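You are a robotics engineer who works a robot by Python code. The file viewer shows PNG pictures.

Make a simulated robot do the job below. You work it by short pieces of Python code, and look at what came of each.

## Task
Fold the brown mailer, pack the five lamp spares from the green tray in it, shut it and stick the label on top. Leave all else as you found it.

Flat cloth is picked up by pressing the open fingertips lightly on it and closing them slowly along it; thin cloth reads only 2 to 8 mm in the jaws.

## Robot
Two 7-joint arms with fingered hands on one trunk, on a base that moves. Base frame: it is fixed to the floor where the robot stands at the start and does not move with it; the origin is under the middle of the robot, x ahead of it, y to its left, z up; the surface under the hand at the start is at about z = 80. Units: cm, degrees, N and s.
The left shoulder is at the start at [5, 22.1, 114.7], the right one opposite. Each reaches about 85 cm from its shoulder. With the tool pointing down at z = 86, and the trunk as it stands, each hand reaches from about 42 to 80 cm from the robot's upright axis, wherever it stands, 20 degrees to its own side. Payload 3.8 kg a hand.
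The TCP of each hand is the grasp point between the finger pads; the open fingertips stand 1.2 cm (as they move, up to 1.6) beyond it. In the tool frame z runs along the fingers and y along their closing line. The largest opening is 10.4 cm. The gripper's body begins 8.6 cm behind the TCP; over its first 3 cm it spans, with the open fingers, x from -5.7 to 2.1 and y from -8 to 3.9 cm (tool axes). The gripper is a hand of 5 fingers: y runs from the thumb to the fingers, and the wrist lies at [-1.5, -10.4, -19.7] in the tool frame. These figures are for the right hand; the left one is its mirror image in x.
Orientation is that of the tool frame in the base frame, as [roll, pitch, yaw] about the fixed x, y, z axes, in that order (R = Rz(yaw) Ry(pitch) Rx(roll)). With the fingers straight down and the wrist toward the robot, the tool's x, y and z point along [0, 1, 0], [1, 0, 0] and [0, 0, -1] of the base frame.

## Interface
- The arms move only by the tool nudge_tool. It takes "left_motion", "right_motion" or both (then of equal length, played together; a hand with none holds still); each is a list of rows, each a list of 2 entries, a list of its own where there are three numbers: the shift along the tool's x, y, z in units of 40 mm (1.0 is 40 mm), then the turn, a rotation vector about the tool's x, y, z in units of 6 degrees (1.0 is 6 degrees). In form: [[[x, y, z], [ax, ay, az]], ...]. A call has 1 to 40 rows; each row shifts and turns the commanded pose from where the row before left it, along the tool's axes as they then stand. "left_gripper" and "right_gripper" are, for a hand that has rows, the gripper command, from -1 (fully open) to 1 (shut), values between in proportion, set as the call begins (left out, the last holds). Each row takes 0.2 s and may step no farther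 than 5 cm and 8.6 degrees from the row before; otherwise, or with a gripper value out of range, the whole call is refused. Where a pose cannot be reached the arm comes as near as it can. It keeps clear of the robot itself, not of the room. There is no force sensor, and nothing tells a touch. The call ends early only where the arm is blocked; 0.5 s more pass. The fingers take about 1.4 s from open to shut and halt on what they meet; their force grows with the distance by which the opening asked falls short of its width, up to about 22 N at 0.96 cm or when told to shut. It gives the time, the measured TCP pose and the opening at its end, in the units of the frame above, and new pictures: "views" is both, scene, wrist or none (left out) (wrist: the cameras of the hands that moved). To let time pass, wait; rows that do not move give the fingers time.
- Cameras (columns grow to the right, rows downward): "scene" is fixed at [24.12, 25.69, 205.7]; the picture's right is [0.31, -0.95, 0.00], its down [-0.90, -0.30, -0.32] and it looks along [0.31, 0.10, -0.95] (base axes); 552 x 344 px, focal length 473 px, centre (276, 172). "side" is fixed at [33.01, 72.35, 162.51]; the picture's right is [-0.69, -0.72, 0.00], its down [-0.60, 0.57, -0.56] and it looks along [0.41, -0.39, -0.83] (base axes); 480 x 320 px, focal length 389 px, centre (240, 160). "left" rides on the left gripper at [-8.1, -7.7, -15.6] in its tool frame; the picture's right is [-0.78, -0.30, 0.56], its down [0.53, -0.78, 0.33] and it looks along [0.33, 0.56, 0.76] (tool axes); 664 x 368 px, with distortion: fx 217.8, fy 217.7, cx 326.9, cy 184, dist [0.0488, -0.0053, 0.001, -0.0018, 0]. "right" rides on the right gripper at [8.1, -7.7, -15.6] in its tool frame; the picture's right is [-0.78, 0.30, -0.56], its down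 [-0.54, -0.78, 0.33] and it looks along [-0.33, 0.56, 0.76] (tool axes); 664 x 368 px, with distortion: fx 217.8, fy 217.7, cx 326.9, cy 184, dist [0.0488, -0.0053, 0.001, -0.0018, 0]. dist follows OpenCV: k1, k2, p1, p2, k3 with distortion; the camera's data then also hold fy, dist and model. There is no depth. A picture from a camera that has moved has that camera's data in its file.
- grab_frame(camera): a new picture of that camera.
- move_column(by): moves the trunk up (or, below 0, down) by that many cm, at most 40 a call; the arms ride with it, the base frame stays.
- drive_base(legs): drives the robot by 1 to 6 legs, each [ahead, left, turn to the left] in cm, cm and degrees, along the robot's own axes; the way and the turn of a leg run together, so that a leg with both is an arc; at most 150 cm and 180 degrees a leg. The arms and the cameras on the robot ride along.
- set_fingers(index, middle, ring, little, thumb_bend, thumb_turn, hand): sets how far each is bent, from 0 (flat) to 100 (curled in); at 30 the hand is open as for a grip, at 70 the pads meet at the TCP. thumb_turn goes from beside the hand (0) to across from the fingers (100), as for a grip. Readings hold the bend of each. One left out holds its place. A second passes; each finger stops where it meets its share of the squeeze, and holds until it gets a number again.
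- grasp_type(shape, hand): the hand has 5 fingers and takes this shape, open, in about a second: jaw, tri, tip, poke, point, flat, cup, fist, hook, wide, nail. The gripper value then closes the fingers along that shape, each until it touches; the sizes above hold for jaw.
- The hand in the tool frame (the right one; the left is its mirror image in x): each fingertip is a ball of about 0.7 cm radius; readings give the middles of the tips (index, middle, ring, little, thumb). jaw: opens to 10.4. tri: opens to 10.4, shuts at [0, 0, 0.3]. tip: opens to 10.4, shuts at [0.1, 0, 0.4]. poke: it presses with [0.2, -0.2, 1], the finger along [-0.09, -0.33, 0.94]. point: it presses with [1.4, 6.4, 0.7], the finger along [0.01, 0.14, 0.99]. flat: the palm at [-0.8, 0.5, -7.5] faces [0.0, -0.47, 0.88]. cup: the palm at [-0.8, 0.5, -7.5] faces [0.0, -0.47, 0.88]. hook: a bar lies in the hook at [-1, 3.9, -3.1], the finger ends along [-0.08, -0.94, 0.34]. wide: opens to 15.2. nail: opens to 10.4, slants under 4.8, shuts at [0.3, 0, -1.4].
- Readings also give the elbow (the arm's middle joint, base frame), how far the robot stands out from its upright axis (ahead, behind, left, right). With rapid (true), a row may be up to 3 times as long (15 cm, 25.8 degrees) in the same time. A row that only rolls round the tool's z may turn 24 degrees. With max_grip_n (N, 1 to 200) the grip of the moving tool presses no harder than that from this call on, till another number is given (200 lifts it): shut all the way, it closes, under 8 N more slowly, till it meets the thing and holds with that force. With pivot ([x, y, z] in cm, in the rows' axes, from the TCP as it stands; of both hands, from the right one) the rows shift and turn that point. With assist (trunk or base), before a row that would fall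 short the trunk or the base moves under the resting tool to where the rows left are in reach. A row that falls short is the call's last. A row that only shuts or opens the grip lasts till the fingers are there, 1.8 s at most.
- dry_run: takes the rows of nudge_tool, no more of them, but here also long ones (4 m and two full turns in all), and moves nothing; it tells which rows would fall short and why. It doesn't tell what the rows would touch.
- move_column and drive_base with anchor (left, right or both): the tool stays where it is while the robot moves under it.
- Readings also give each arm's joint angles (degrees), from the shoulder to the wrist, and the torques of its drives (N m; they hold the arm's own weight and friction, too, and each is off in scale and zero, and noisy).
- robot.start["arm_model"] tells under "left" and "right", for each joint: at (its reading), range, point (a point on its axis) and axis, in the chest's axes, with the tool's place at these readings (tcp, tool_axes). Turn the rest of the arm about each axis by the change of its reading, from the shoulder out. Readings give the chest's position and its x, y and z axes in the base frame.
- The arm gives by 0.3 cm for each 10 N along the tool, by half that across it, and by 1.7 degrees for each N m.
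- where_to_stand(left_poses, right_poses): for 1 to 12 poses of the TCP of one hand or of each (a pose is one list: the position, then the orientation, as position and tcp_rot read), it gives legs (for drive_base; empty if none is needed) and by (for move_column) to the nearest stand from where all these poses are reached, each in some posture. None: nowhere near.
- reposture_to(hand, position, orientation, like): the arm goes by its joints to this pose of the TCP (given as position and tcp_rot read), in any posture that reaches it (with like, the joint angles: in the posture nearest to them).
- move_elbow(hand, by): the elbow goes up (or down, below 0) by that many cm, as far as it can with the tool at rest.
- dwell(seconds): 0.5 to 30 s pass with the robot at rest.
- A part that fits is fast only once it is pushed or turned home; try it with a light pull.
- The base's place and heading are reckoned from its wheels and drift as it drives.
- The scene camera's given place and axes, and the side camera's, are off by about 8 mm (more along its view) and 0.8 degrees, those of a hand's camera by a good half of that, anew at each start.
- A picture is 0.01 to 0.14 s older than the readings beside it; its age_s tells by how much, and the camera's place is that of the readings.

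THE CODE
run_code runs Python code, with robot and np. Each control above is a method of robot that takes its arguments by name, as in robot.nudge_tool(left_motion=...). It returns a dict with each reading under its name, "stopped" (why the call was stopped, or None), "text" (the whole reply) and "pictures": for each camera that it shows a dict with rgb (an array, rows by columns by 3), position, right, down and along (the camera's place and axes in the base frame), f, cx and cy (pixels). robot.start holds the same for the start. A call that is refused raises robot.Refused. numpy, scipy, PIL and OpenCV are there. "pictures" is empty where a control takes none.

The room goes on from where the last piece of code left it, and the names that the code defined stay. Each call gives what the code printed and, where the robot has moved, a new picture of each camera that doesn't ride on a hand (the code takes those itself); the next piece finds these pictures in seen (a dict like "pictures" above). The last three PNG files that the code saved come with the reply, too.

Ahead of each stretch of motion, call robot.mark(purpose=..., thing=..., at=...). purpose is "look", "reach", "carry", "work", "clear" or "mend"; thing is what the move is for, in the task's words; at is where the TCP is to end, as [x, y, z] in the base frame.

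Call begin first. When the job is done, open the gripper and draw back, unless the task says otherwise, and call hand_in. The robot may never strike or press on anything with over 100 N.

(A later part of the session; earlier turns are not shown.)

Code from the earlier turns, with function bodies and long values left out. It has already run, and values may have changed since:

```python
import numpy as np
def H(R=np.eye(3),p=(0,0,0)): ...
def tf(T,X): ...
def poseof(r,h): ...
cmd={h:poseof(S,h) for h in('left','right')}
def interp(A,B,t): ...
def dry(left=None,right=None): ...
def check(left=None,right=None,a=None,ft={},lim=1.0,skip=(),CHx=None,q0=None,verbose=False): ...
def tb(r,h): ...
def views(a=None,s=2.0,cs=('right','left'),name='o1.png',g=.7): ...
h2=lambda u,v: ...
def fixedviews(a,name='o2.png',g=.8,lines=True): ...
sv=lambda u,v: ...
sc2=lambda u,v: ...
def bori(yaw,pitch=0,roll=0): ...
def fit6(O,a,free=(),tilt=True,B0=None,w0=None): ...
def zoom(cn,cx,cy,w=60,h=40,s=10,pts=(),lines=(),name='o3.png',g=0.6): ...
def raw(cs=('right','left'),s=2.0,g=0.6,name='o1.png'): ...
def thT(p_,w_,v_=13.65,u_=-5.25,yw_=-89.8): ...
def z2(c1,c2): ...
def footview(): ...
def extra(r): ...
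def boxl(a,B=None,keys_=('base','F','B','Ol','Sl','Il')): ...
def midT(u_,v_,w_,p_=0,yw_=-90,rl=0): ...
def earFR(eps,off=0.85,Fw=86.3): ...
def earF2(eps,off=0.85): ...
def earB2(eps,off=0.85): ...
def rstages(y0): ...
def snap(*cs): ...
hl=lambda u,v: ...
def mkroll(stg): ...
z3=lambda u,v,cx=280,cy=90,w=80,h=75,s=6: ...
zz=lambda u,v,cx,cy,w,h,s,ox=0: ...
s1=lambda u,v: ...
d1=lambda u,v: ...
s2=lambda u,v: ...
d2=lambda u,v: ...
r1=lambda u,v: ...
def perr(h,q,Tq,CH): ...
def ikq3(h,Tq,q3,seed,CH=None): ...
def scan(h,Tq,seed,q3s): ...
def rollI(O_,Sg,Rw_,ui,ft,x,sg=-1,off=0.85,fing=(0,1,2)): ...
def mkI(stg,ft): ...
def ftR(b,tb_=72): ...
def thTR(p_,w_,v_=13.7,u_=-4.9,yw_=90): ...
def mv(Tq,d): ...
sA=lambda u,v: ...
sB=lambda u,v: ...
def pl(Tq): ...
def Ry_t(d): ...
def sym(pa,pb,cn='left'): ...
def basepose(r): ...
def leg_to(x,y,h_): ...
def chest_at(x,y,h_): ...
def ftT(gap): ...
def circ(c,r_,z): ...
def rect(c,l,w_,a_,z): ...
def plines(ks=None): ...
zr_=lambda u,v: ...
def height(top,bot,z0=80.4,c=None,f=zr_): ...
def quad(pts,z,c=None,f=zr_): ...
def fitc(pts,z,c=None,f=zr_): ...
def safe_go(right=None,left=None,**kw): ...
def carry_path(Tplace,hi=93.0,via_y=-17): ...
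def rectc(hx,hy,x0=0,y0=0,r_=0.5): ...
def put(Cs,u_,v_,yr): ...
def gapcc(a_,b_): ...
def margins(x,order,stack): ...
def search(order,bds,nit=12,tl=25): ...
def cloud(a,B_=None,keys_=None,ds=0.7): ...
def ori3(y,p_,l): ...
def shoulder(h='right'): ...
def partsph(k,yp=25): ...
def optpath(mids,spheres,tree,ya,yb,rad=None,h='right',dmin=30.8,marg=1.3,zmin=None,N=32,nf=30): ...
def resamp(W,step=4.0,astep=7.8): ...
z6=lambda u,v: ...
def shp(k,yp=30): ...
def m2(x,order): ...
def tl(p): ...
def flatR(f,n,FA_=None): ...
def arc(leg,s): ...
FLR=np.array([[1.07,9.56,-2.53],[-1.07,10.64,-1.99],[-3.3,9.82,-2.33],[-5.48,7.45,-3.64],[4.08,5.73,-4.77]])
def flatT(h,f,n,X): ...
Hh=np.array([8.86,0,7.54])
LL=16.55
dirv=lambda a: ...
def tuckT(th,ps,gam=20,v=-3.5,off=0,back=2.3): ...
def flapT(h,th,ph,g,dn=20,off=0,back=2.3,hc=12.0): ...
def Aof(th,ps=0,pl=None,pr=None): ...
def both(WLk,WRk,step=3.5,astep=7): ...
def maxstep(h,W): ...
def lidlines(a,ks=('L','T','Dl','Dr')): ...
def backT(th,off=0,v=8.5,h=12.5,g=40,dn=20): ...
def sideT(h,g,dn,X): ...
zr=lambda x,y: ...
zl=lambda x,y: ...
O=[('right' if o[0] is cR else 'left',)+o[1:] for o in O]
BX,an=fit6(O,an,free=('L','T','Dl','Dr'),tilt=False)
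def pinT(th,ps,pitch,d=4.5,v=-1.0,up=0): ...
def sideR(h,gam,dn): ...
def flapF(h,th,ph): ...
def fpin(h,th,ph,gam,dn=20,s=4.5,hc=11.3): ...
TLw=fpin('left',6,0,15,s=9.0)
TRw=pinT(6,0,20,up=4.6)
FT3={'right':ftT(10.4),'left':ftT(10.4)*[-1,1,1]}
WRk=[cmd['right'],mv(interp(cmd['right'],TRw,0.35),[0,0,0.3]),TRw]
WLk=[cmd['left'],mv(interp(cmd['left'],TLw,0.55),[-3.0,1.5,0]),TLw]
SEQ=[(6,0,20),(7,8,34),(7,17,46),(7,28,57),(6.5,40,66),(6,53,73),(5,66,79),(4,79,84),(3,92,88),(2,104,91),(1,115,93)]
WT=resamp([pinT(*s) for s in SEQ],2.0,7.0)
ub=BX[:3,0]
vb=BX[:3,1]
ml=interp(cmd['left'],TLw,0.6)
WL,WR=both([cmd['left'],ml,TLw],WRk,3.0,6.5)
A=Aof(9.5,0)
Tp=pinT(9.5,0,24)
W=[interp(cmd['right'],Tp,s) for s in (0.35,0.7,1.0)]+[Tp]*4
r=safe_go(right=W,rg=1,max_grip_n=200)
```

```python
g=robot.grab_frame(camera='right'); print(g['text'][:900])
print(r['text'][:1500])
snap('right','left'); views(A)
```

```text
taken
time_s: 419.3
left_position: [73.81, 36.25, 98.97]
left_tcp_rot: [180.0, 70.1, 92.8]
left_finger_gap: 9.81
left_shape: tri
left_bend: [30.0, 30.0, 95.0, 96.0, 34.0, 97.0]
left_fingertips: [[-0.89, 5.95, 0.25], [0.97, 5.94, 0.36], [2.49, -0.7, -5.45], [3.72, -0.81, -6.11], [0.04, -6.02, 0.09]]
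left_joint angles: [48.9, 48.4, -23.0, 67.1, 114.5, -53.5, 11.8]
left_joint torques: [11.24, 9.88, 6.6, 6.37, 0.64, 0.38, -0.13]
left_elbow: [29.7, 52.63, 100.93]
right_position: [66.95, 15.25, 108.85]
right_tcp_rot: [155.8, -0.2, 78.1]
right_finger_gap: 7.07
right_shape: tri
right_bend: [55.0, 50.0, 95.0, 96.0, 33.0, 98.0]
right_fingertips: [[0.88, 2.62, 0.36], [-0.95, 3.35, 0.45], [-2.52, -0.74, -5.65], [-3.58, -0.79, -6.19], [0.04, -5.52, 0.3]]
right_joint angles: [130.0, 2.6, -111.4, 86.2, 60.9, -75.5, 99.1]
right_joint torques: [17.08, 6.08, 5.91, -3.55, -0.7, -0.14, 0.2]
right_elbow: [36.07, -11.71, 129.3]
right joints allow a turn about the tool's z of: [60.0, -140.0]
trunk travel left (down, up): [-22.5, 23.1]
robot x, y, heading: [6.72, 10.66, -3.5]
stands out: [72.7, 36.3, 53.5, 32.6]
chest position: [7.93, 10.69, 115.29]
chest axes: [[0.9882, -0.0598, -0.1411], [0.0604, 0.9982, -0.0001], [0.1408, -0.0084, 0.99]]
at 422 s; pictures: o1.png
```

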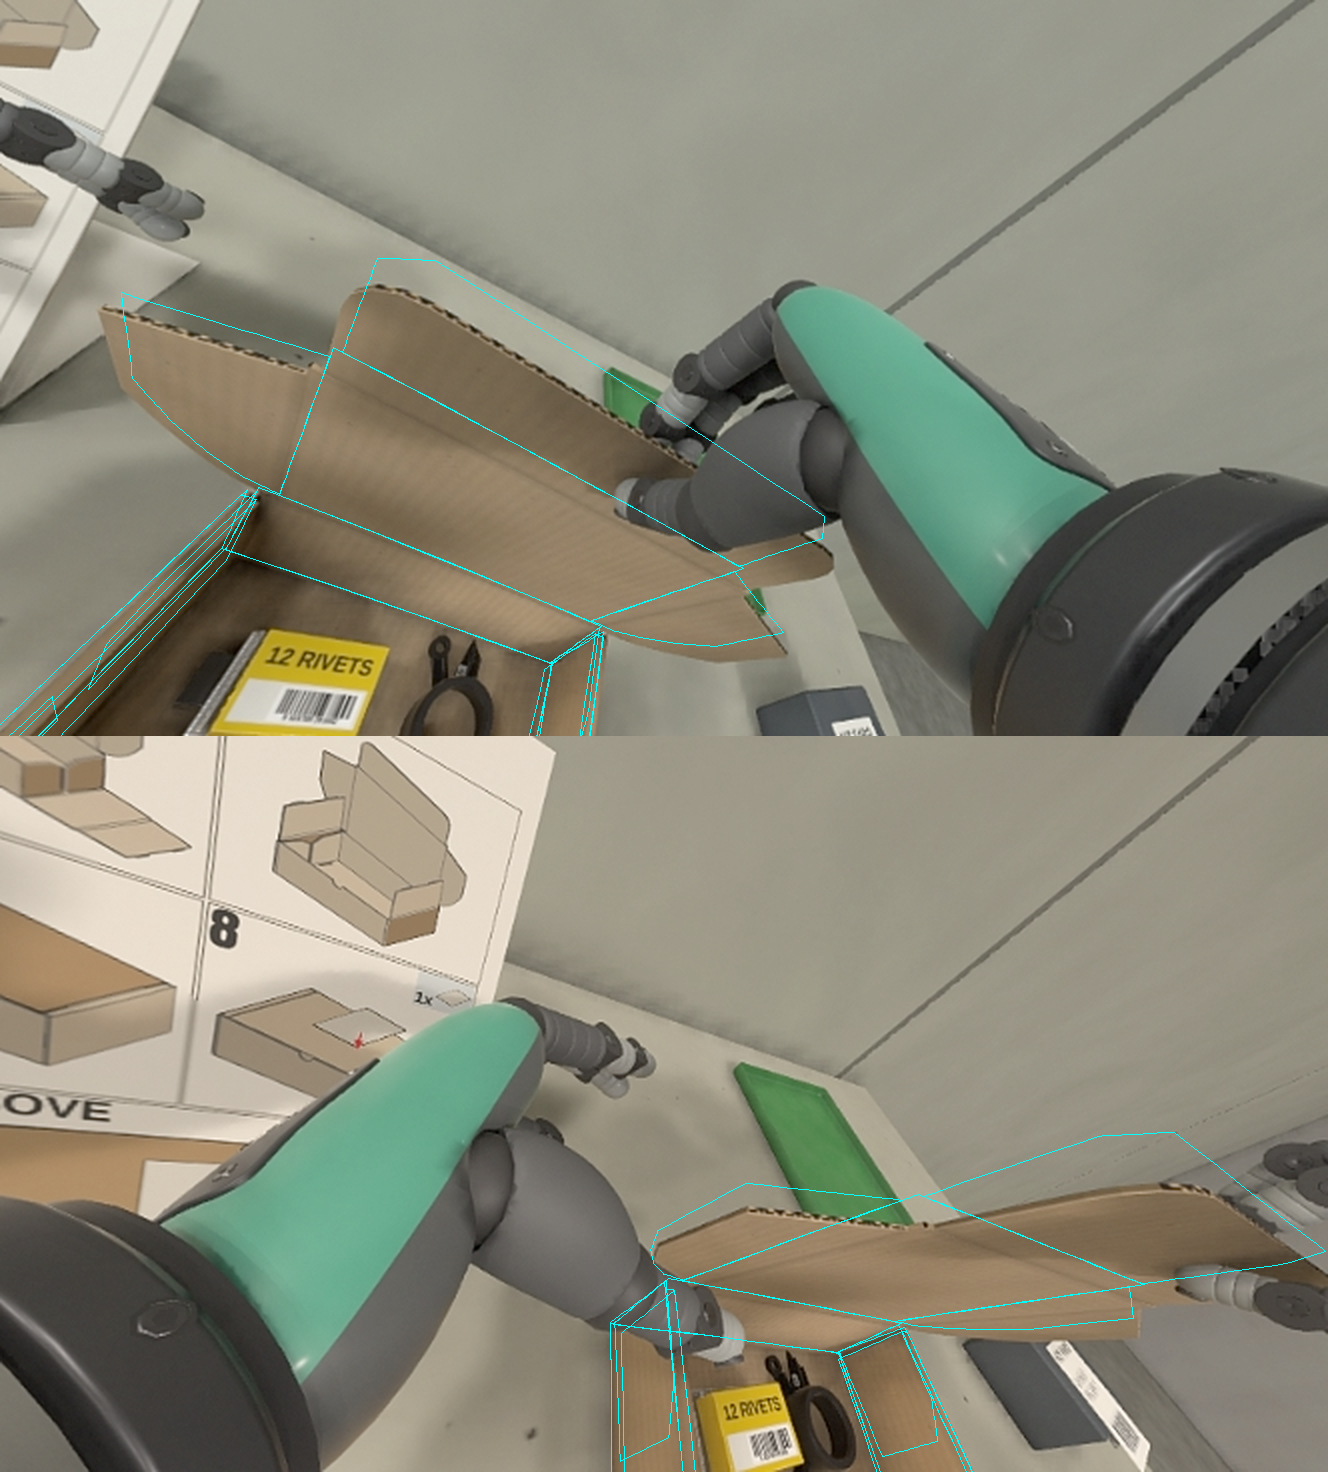

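```python
import re,ast
def tipsnow(h):
    t_=dry(**{h:[cmd[h]]}); m=re.search(r'\(base frame\): (\[\[.*?\]\])',t_); return np.array(ast.literal_eval(m.group(1)))
X=tipsnow('right'); print(np.round(tf(np.linalg.inv(cmd['right']),X),2)); print(np.round(tf(np.linalg.inv(BX),X),2))
a=Aof(14.5,3); views(a)
```

```text
[[ 0.71 -1.   -0.03]
 [-0.94 -1.01 -0.15]
 [-2.42 -0.48 -6.59]
 [-3.62 -0.69 -7.01]
 [ 0.16 -2.3   0.15]]
[[ 4.34 -0.29 28.2 ]
 [ 4.28 -1.94 28.3 ]
 [ 2.14 -3.42 34.4 ]
 [ 1.78 -4.62 34.7 ]
 [ 3.23 -0.84 27.5 ]]
at 424 s; pictures: scene, side, o1.png
```

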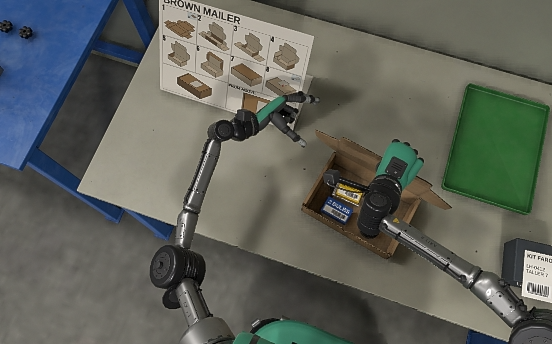

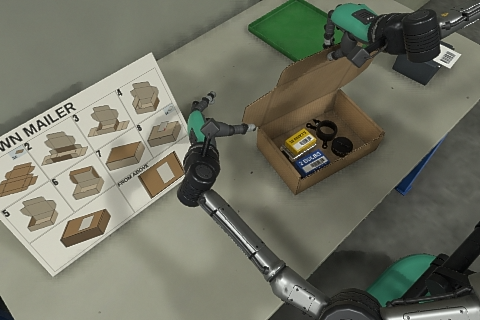

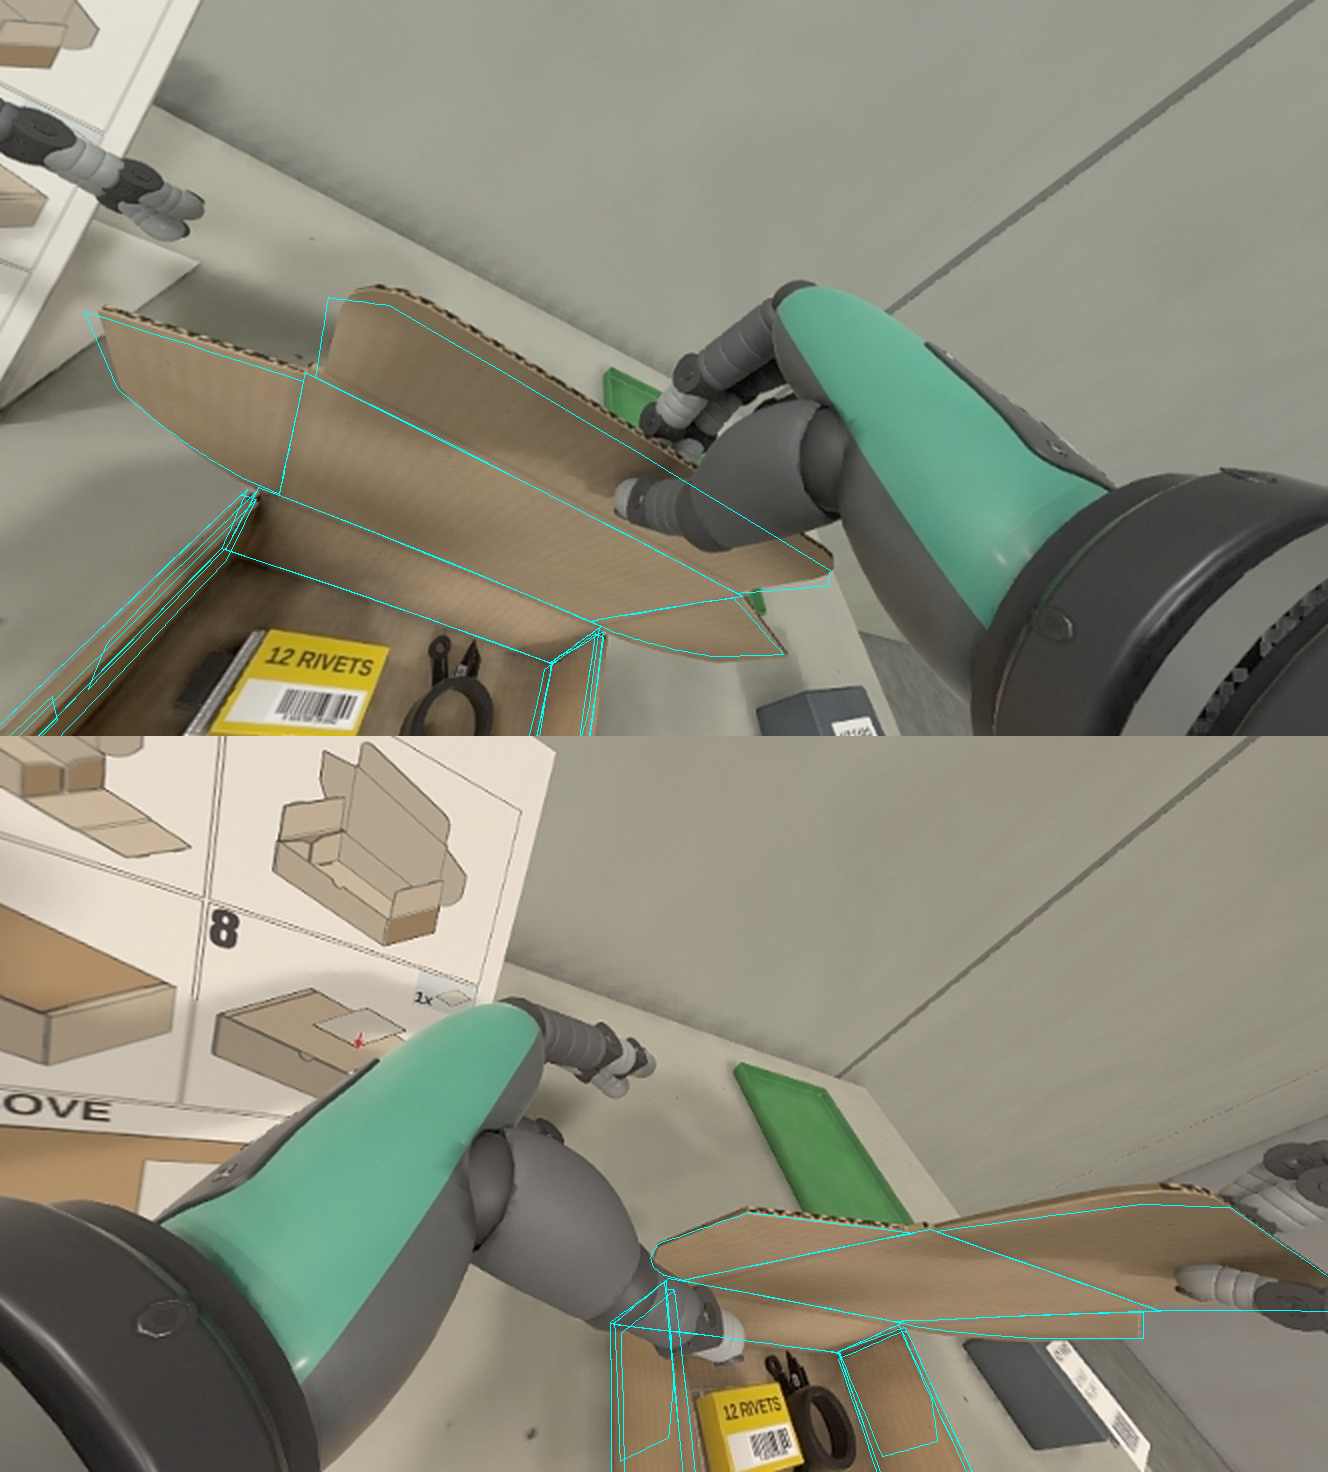

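```python
PP=np.array([0,-1.65,0.03])
def pinT(th,ps,pitch,d=4.4,v=-1.0,up=0):
    R_=bori(0,pitch); X=Hh+LL*dirv(th)+(d+up)*dirv(th+ps)+[0,v,0]
    return H(R_,tf(BX,X)-R_@PP)
print(np.round(pinT(14,1,24)[:3,3]-cmd['right'][:3,3],2))
SEQ1=[(13,6,38),(12,14,51),(11,25,62),(10,38,71),(9,52,78)]
SEQ2=[(8,65,83),(7,78,87),(5.5,91,91),(4,103,94),(3,115,96)]
off=cmd['right'][:3,3]-pinT(14,1,24)[:3,3]; off[2]=0
W1=resamp([cmd['right']]+[mv(pinT(*s),off) for s in SEQ1],2.0,7.0); W2=resamp([W1[-1]]+[mv(pinT(*s),off) for s in SEQ2],1.3,7.0)
print(len(W1),len(W2),dry(right=W1+W2)[:40]); check(None,W1+W2,Aof(9,0),ft={'right':ftT(0.5),'left':FT3['left']},lim=2.5,skip=('T',))
robot.mark(purpose='work',thing='crease the tuck of the mailer lid',at=[round(float(v),1) for v in W2[-1][:3,3]])
r=safe_go(right=W1)
snap('right','left'); views(Aof(9,52))
print(r['right_fingertips'],r['right_finger_gap'],r['right_joint torques'])
```

```text
[-0.05  0.01 -0.03]
8 4 every row is in reach
right fingertips a
rows 12 ik err {'left': np.float64(0.0), 'right': np.float64(2.7)} end q {'left': [48, 46, -19, 67, 110, -56, 13], 'right': [107, -18, -144, 76, -2, -112, 134]}
  r F/wrist 1.05@11; r L/thumb_tip 1.20@11; r L/middle_tip 1.26@11; r L/index_tip 1.30@11; r L/thumb 2.00@11; r L/index 2.28@11; r L/middle 2.30@11
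>> None ["right joints allow a turn about the tool's z of: [10.0, -120.0]"]
left [73.82, 36.17, 99.0] [180.0, 70.0, 92.8] off [-0.16  0.1  -0.08] 0.2 gap 9.81 q [49, 49, -24, 67, 116, -53, 12]
right [64.49, 16.0, 107.97] [102.1, -0.1, 78.2] off [-0.25  0.17  0.13] 0.3 gap 0.24 q [113, -6, -124, 94, -1, -111, 121]
[[0.66, -0.86, -0.03], [-0.94, -0.85, -0.25], [-2.48, -0.39, -6.43], [-3.72, -0.59, -6.94], [0.02, -2.43, 0.18]] 0.24 [17.59, 4.38, 5.46, -2.09, -0.98, -0.6, 0.4]
at 429 s; pictures: scene, side, o1.png
```

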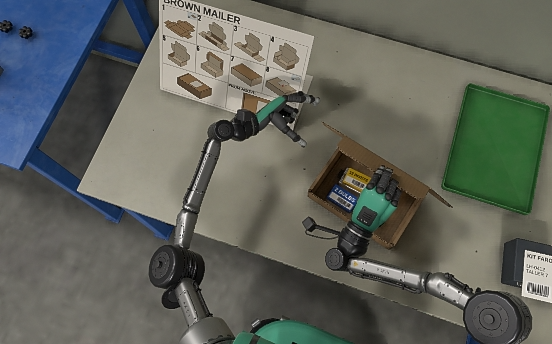

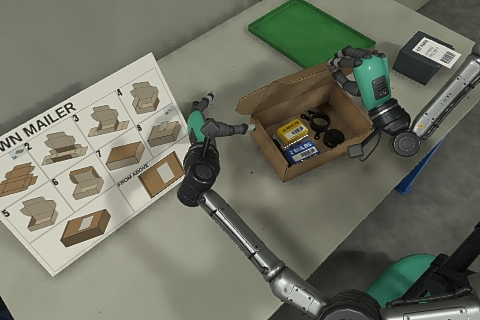

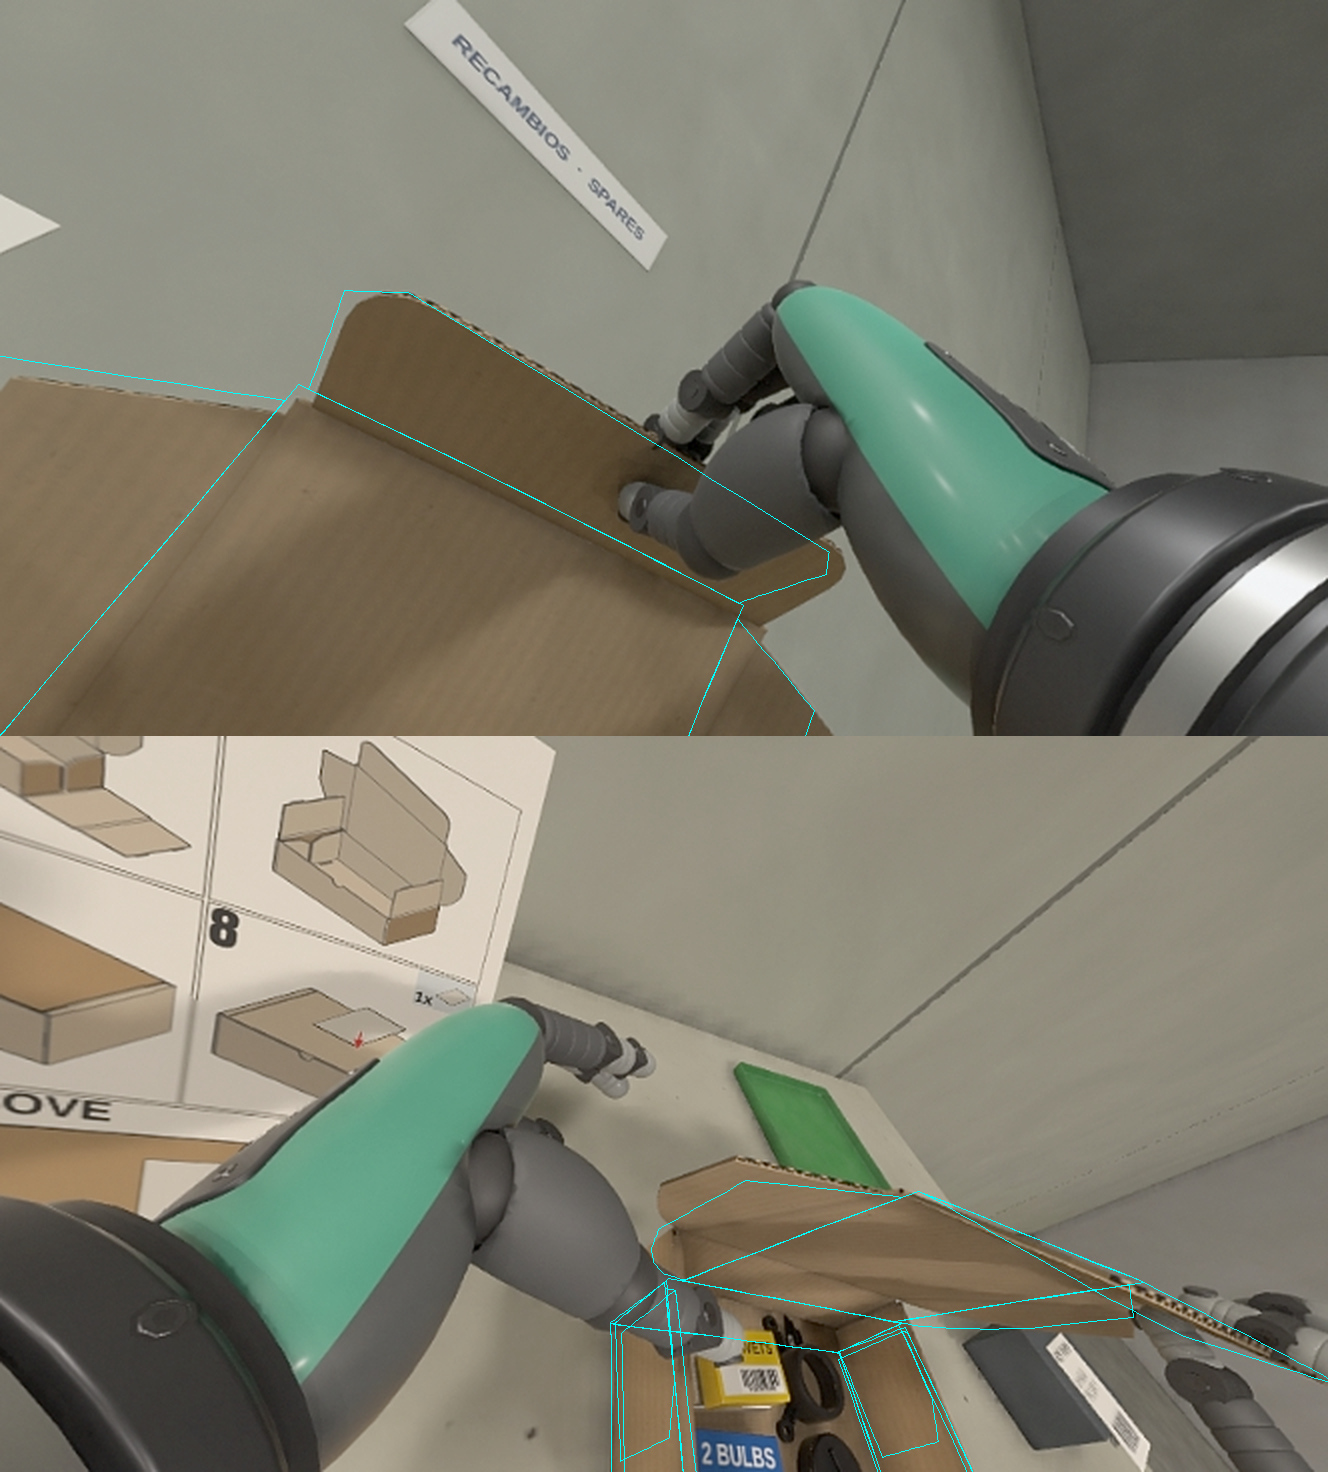

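```python
snap('scene','side'); fixedviews(A,lines=False)
zoom('left',480,285,184,83,5,name='o3.png',g=.7)
```

```text
at 431 s; pictures: o2.png, o3.png
```

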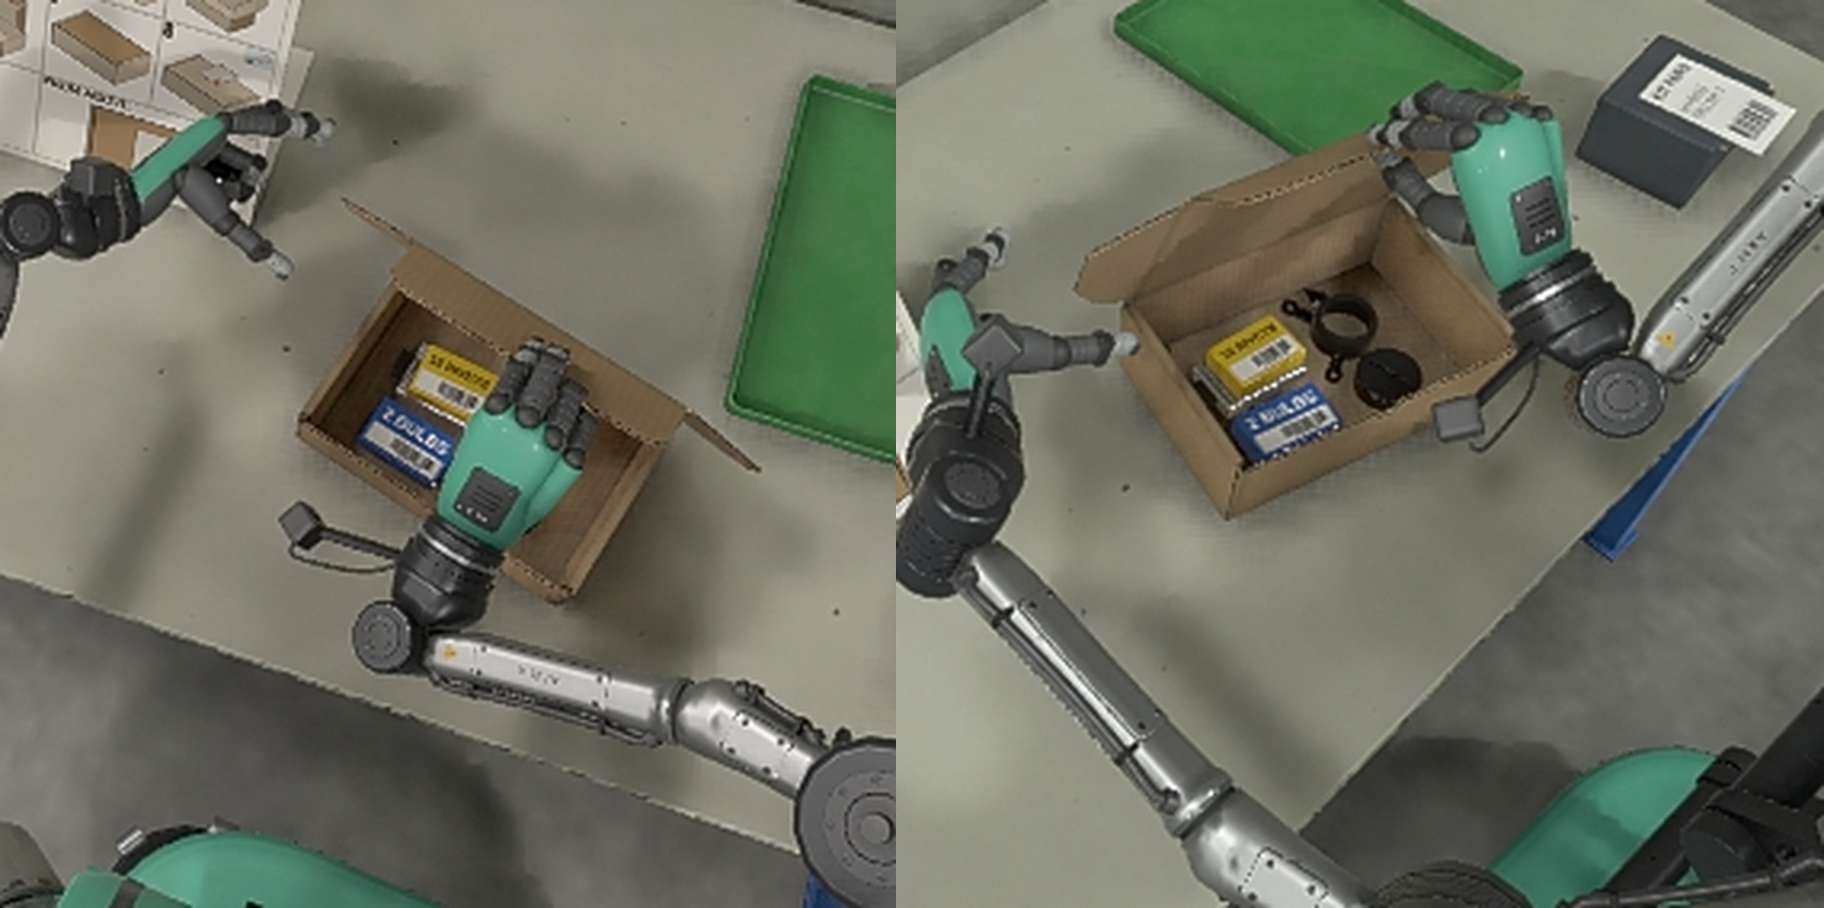

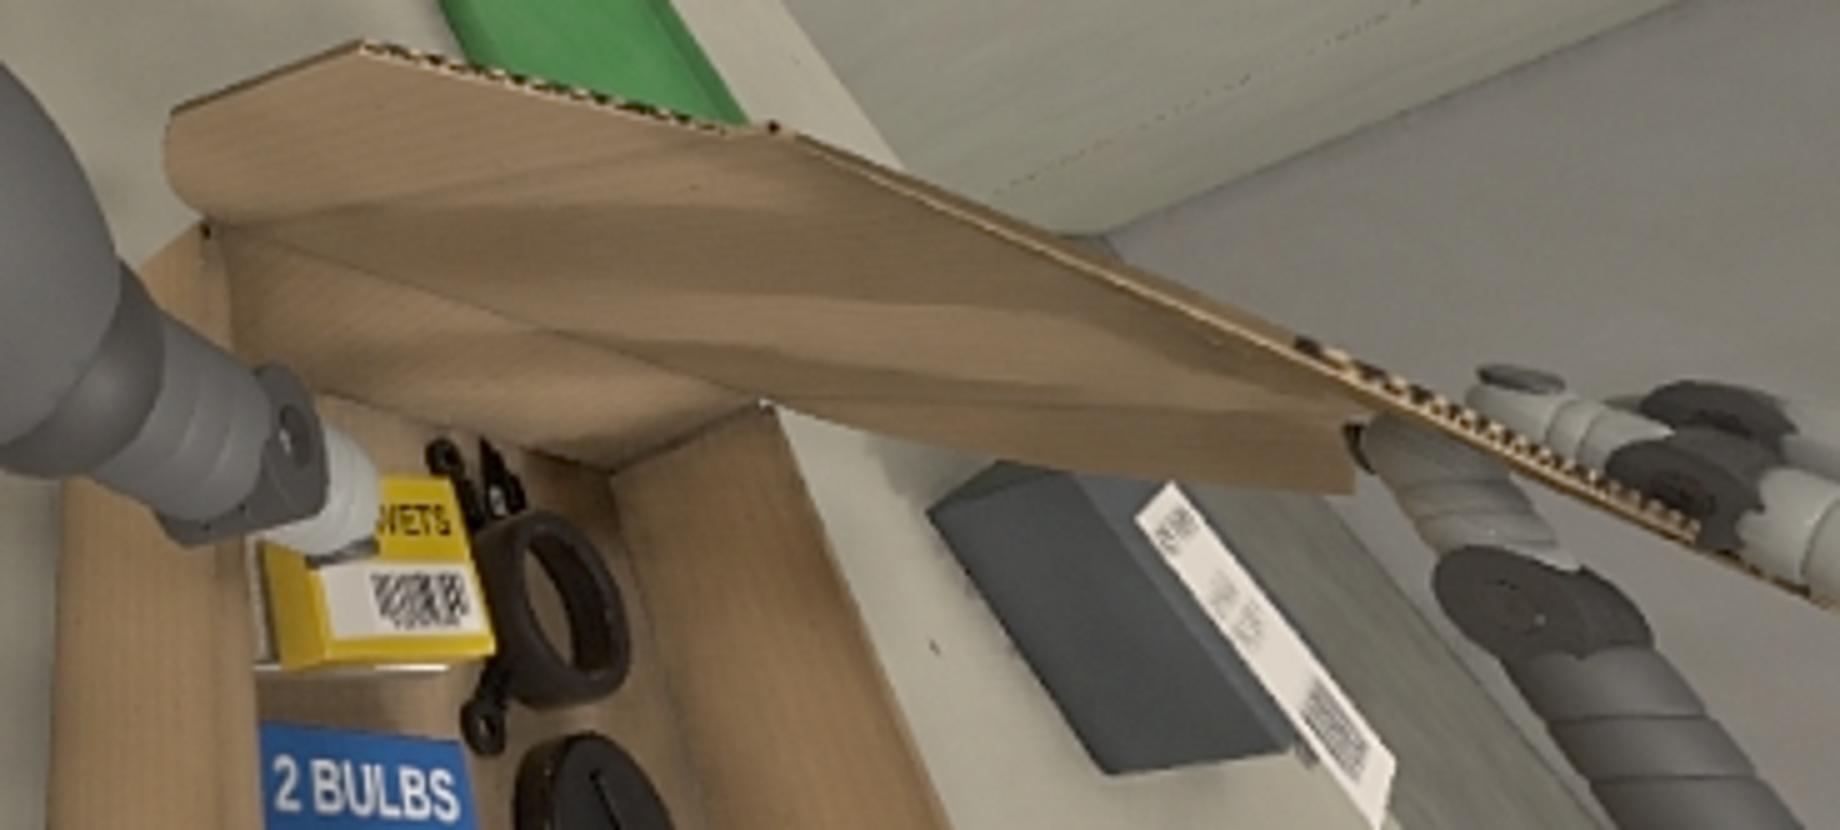

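```python
zl=lambda x,y:(296+x/5-0.5,202+y/5-0.5)
O=[('scene',sc2(299,418),'F',-15.85,12.55),('scene',sc2(299,436),'F',-8.45,12.55),('scene',sc2(572,595),'F',-15.85,-12.55),('scene',sc2(344,199),'Dl',29.6,18.15),('scene',sc2(759,470),'Dr',29.6,-18.15),('scene',sc2(688,408),'L',32.55,-11.45),('scene',sc2(410,242),'L',32.55,11.45),
 ('side',sv(1228,519),'F',-8.45,12.55),('side',sv(1240,466),'F',-15.85,12.55),('side',sv(1088,258),'Dl',29.6,18.15),('side',sv(1372,262),'B',8.45,-12.1),
 ('left',zl(360,47),'Dl',29.6,18.15),('left',zl(773,130),'L',32.55,11.45),('left',zl(1353,492),'Dr',29.6,-18.15),('left',zl(205,230),'B',16,12.55),('left',zl(767,403),'B',16,-12.3),('left',zl(612,472),'B',8.45,-12.1),
 ('right',h2(297,399),'L',32.55,11.45),('right',h2(766,630),'L',32.55,-11.45),('right',h2(412,296),'T',39.5,9.0),('right',h2(10,378),'Dl',29.6,18.15),('left',zl(1330,360),'T',39.5,9.3)]
BXn,an=fit6(O,Aof(18,45),free=('L','T','Dl','Dr'),tilt=True)
print(np.round(BXn,2),an)
BXn,an=fit6(O,an,free=('L','T','Dl','Dr'),tilt=False)
BX=BXn; views(an); fixedviews(an)
```

```text
fit [ 65.25  16.7  -16.91  -0.21   0.54   0.35  25.16  28.71   0.79   4.44] ('L', 'T', 'Dl', 'Dr')
 res [[0.1, -0.0], [-0.0, 0.1], [-0.3, 0.0], [-0.1, -0.0], [0.0, -0.0], [-0.1, 0.2], [0.2, -0.1], [-0.0, -0.0], [0.1, 0.2], [0.1, -0.1], [0.0, 0.1], [-0.1, -0.2], [-0.1, -0.2], [0.8, -0.0], [0.1, -0.8], [-0.2, -0.2], [-0.2, 0.2], [-0.1, 0.3], [-0.5, -0.1], [0.6, 0.3], [-0.1, 0.3], [1.7, 0.1]]
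[[ 0.96  0.29  0.01 65.25]
 [-0.29  0.96  0.   16.7 ]
 [-0.01 -0.    1.   80.55]
 [ 0.    0.    0.    1.  ]] {'B': np.float64(86.87268058570628), 'L': np.float64(25.16029779492195), 'Dr': np.float64(4.436272163823433), 'Dl': np.float64(0.7921119531359303), 'Bl': 90, 'Br': 88, 'F': 85.5, 'Fl': 90, 'Fr': 85, 'Ol': 89, 'Il': 180, 'Or': 89.5, 'Ir': 180, 'T': np.float64(28.71252329158626)}
fit [ 65.29  16.69 -16.86  -0.     0.    -0.    23.69  30.91   1.59   5.47] ('L', 'T', 'Dl', 'Dr')
 res [[0.0, 0.1], [0.0, 0.1], [-0.4, 0.1], [0.0, -0.0], [0.0, -0.0], [-0.0, 0.1], [0.3, -0.1], [-0.0, 0.1], [0.1, 0.3], [0.1, -0.1], [-0.1, 0.2], [-0.1, -0.2], [-0.2, -0.3], [0.1, -0.0], [-0.1, -0.6], [-0.5, -0.1], [-0.6, 0.2], [-0.0, 0.6], [-0.7, 0.1], [0.5, 0.6], [-0.0, 0.6], [1.1, 0.1]]
at 431 s; pictures: o1.png, o2.png
```

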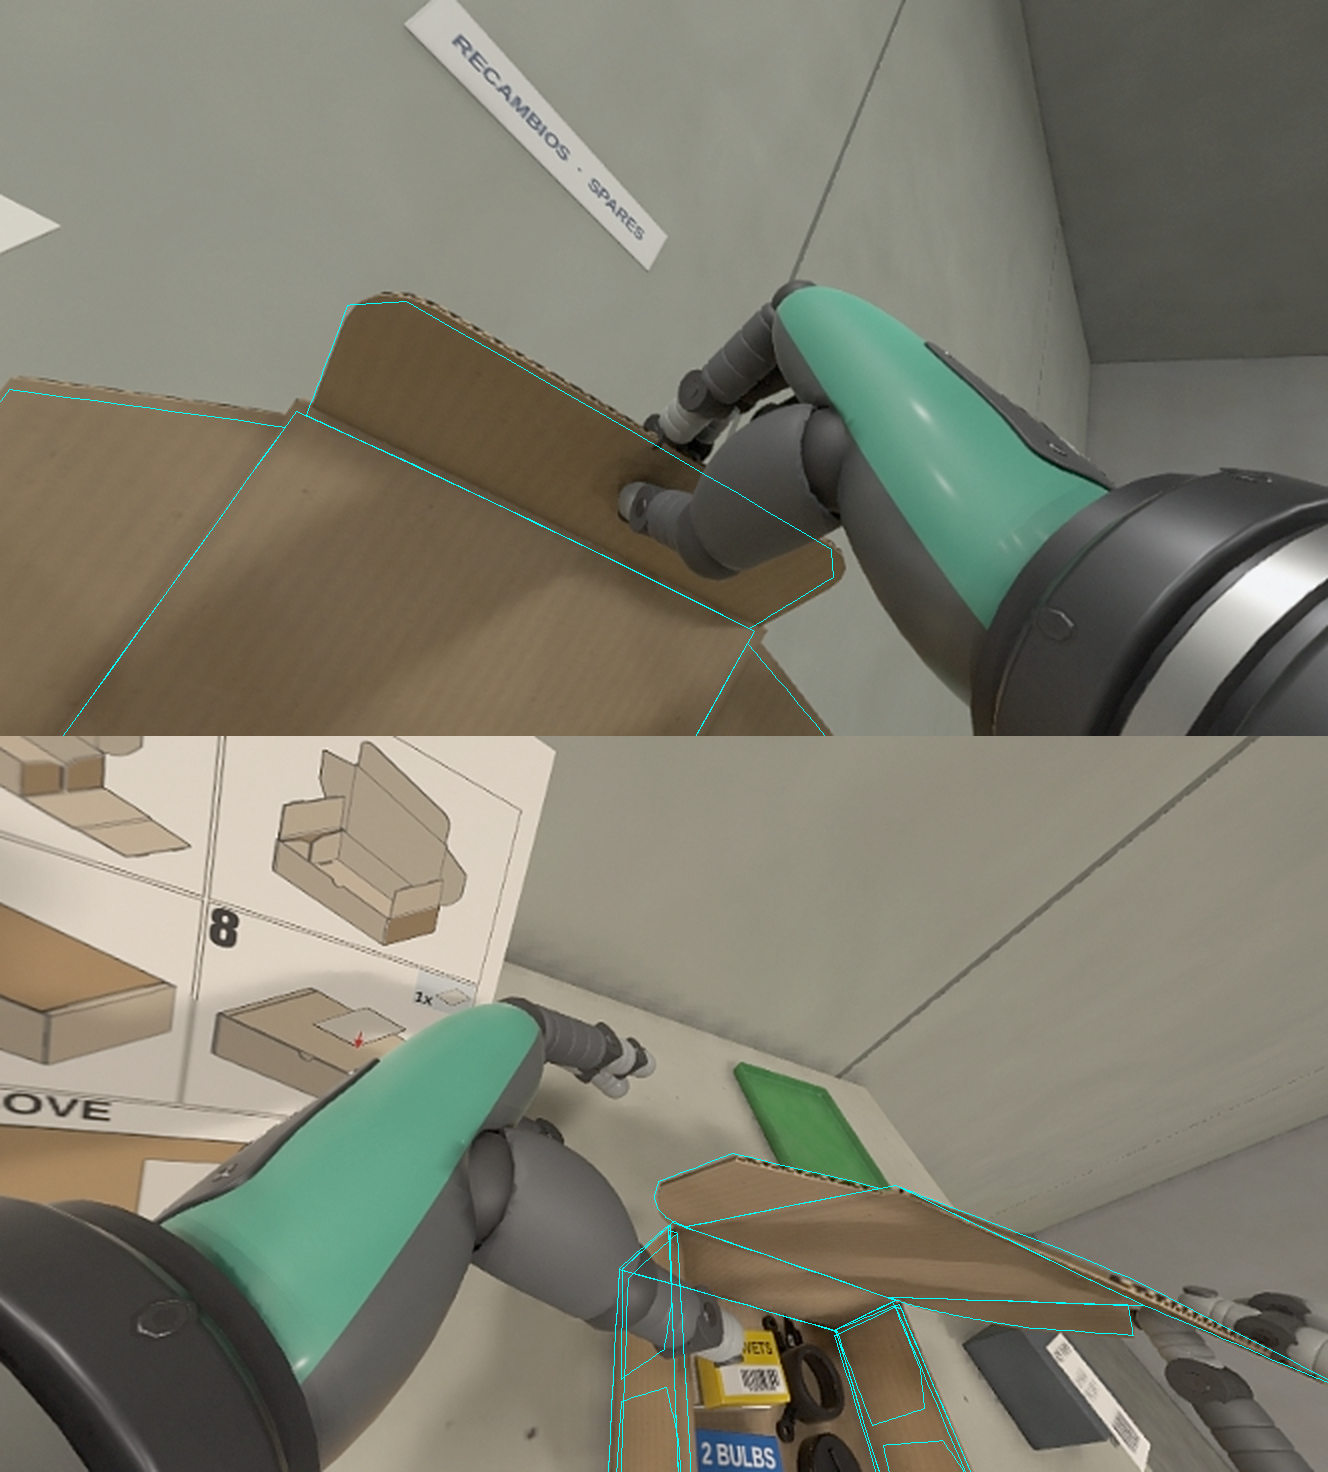

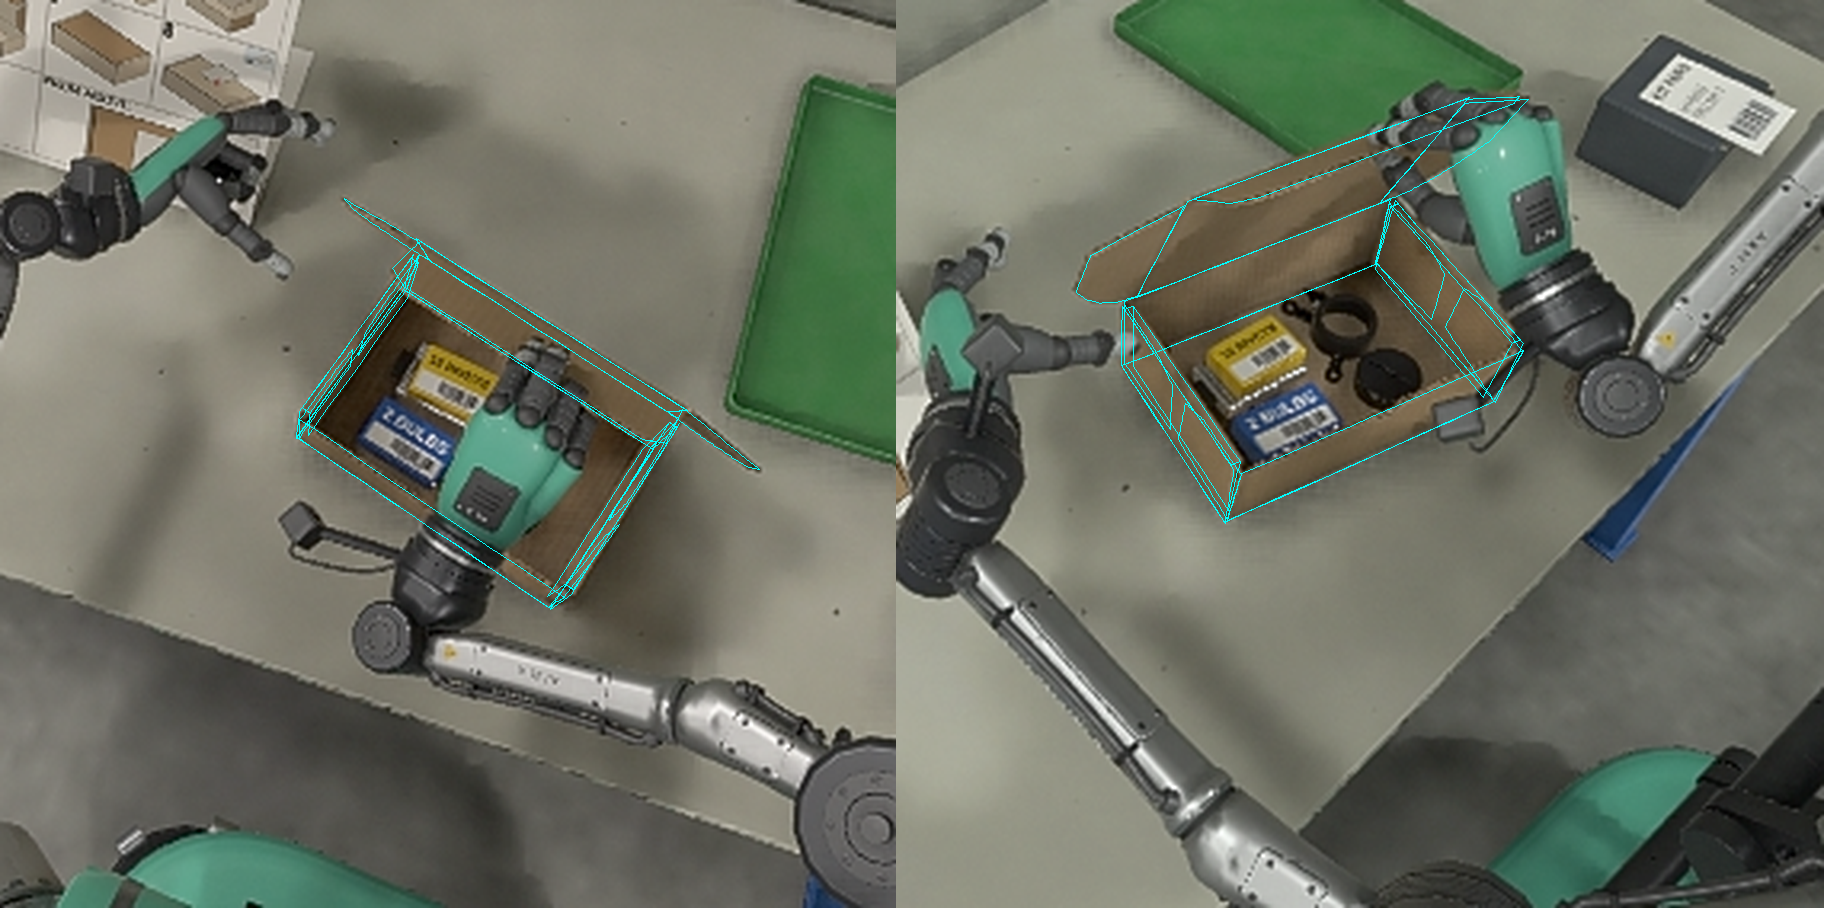

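```python
PP=np.array([-0.06,-1.64,0.02]); Tn=poseof(r,'right')
X0=tf(np.linalg.inv(BX),tf(Tn,PP)); print('pinch in box',np.round(X0,2),'model',np.round(Hh+LL*dirv(21.3)+4.4*dirv(51.5),2))
eoff=cmd['right'][:3,3]-Tn[:3,3]; R_=cmd['right'][:3,:3]
def pinQ(th,ps,extra=0.25):
    X=Hh+LL*dirv(th)+4.4*dirv(th+ps)+[0,X0[1],-extra]; return H(R_,tf(BX,X)-R_@PP+eoff)
SEQ=[(21.3,32),(19,40),(15.5,49),(11.5,59),(7.5,70),(4,81),(1.5,90)]
W=[pinQ(*s) for s in SEQ]
print([np.round(Tq[:3,3]-cmd['right'][:3,3],1).tolist() for Tq in W]); print(dry(right=W)[:200])
```

```text
pinch in box [-0.89 -0.98 26.16] model [-0.6  0.  25.7]
[[0.2, -0.1, -0.8], [0.6, -0.2, -1.0], [1.3, -0.4, -1.0], [2.2, -0.7, -1.2], [3.1, -1.0, -1.5], [4.0, -1.2, -2.0], [4.7, -1.4, -2.4]]
every row is in reach
right fingertips at the last pose, as now bent (base frame): [[69.2, 15.1, 104.6], [68.7, 13.6, 104.6], [62.5, 13.4, 106.4], [61.7, 12.3, 106.3], [69.0, 14.5, 103.0]]
at 433 s; pictures: scene, side
```

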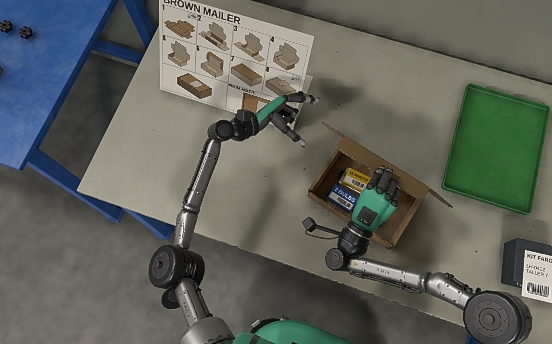

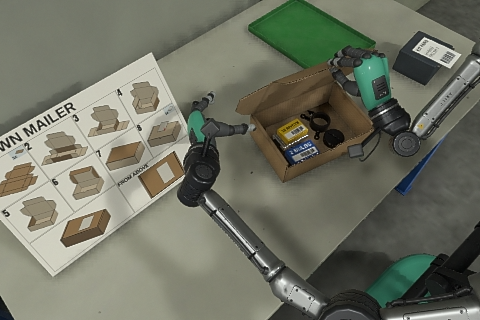

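```python
r=safe_go(right=W[:4])
snap('right','left','scene','side'); a=Aof(11.5,59); views(a); fixedviews(a)
print(r['right_fingertips'],r['right_finger_gap'],r['right_joint torques'])
```

```text
>> None ["right joints allow a turn about the tool's z of: [80.0, -120.0]"]
left [73.71, 36.28, 99.05] [179.7, 70.1, 92.5] off [-0.27  0.21 -0.03] 0.2 gap 9.81 q [49, 49, -24, 67, 116, -53, 11]
right [66.64, 15.37, 107.05] [101.7, -0.2, 78.3] off [-0.3  0.2  0.4] 0.5 gap 0.24 q [106, -2, -121, 90, -10, -108, 117]
[[0.5, -0.86, -0.08], [-1.0, -1.03, -0.22], [-2.48, -0.39, -6.43], [-3.72, -0.59, -6.94], [0.01, -2.27, 0.19]] 0.24 [14.93, 5.04, 4.25, -1.24, 0.31, -0.01, 0.25]
at 437 s; pictures: scene, side, o1.png, o2.png
```

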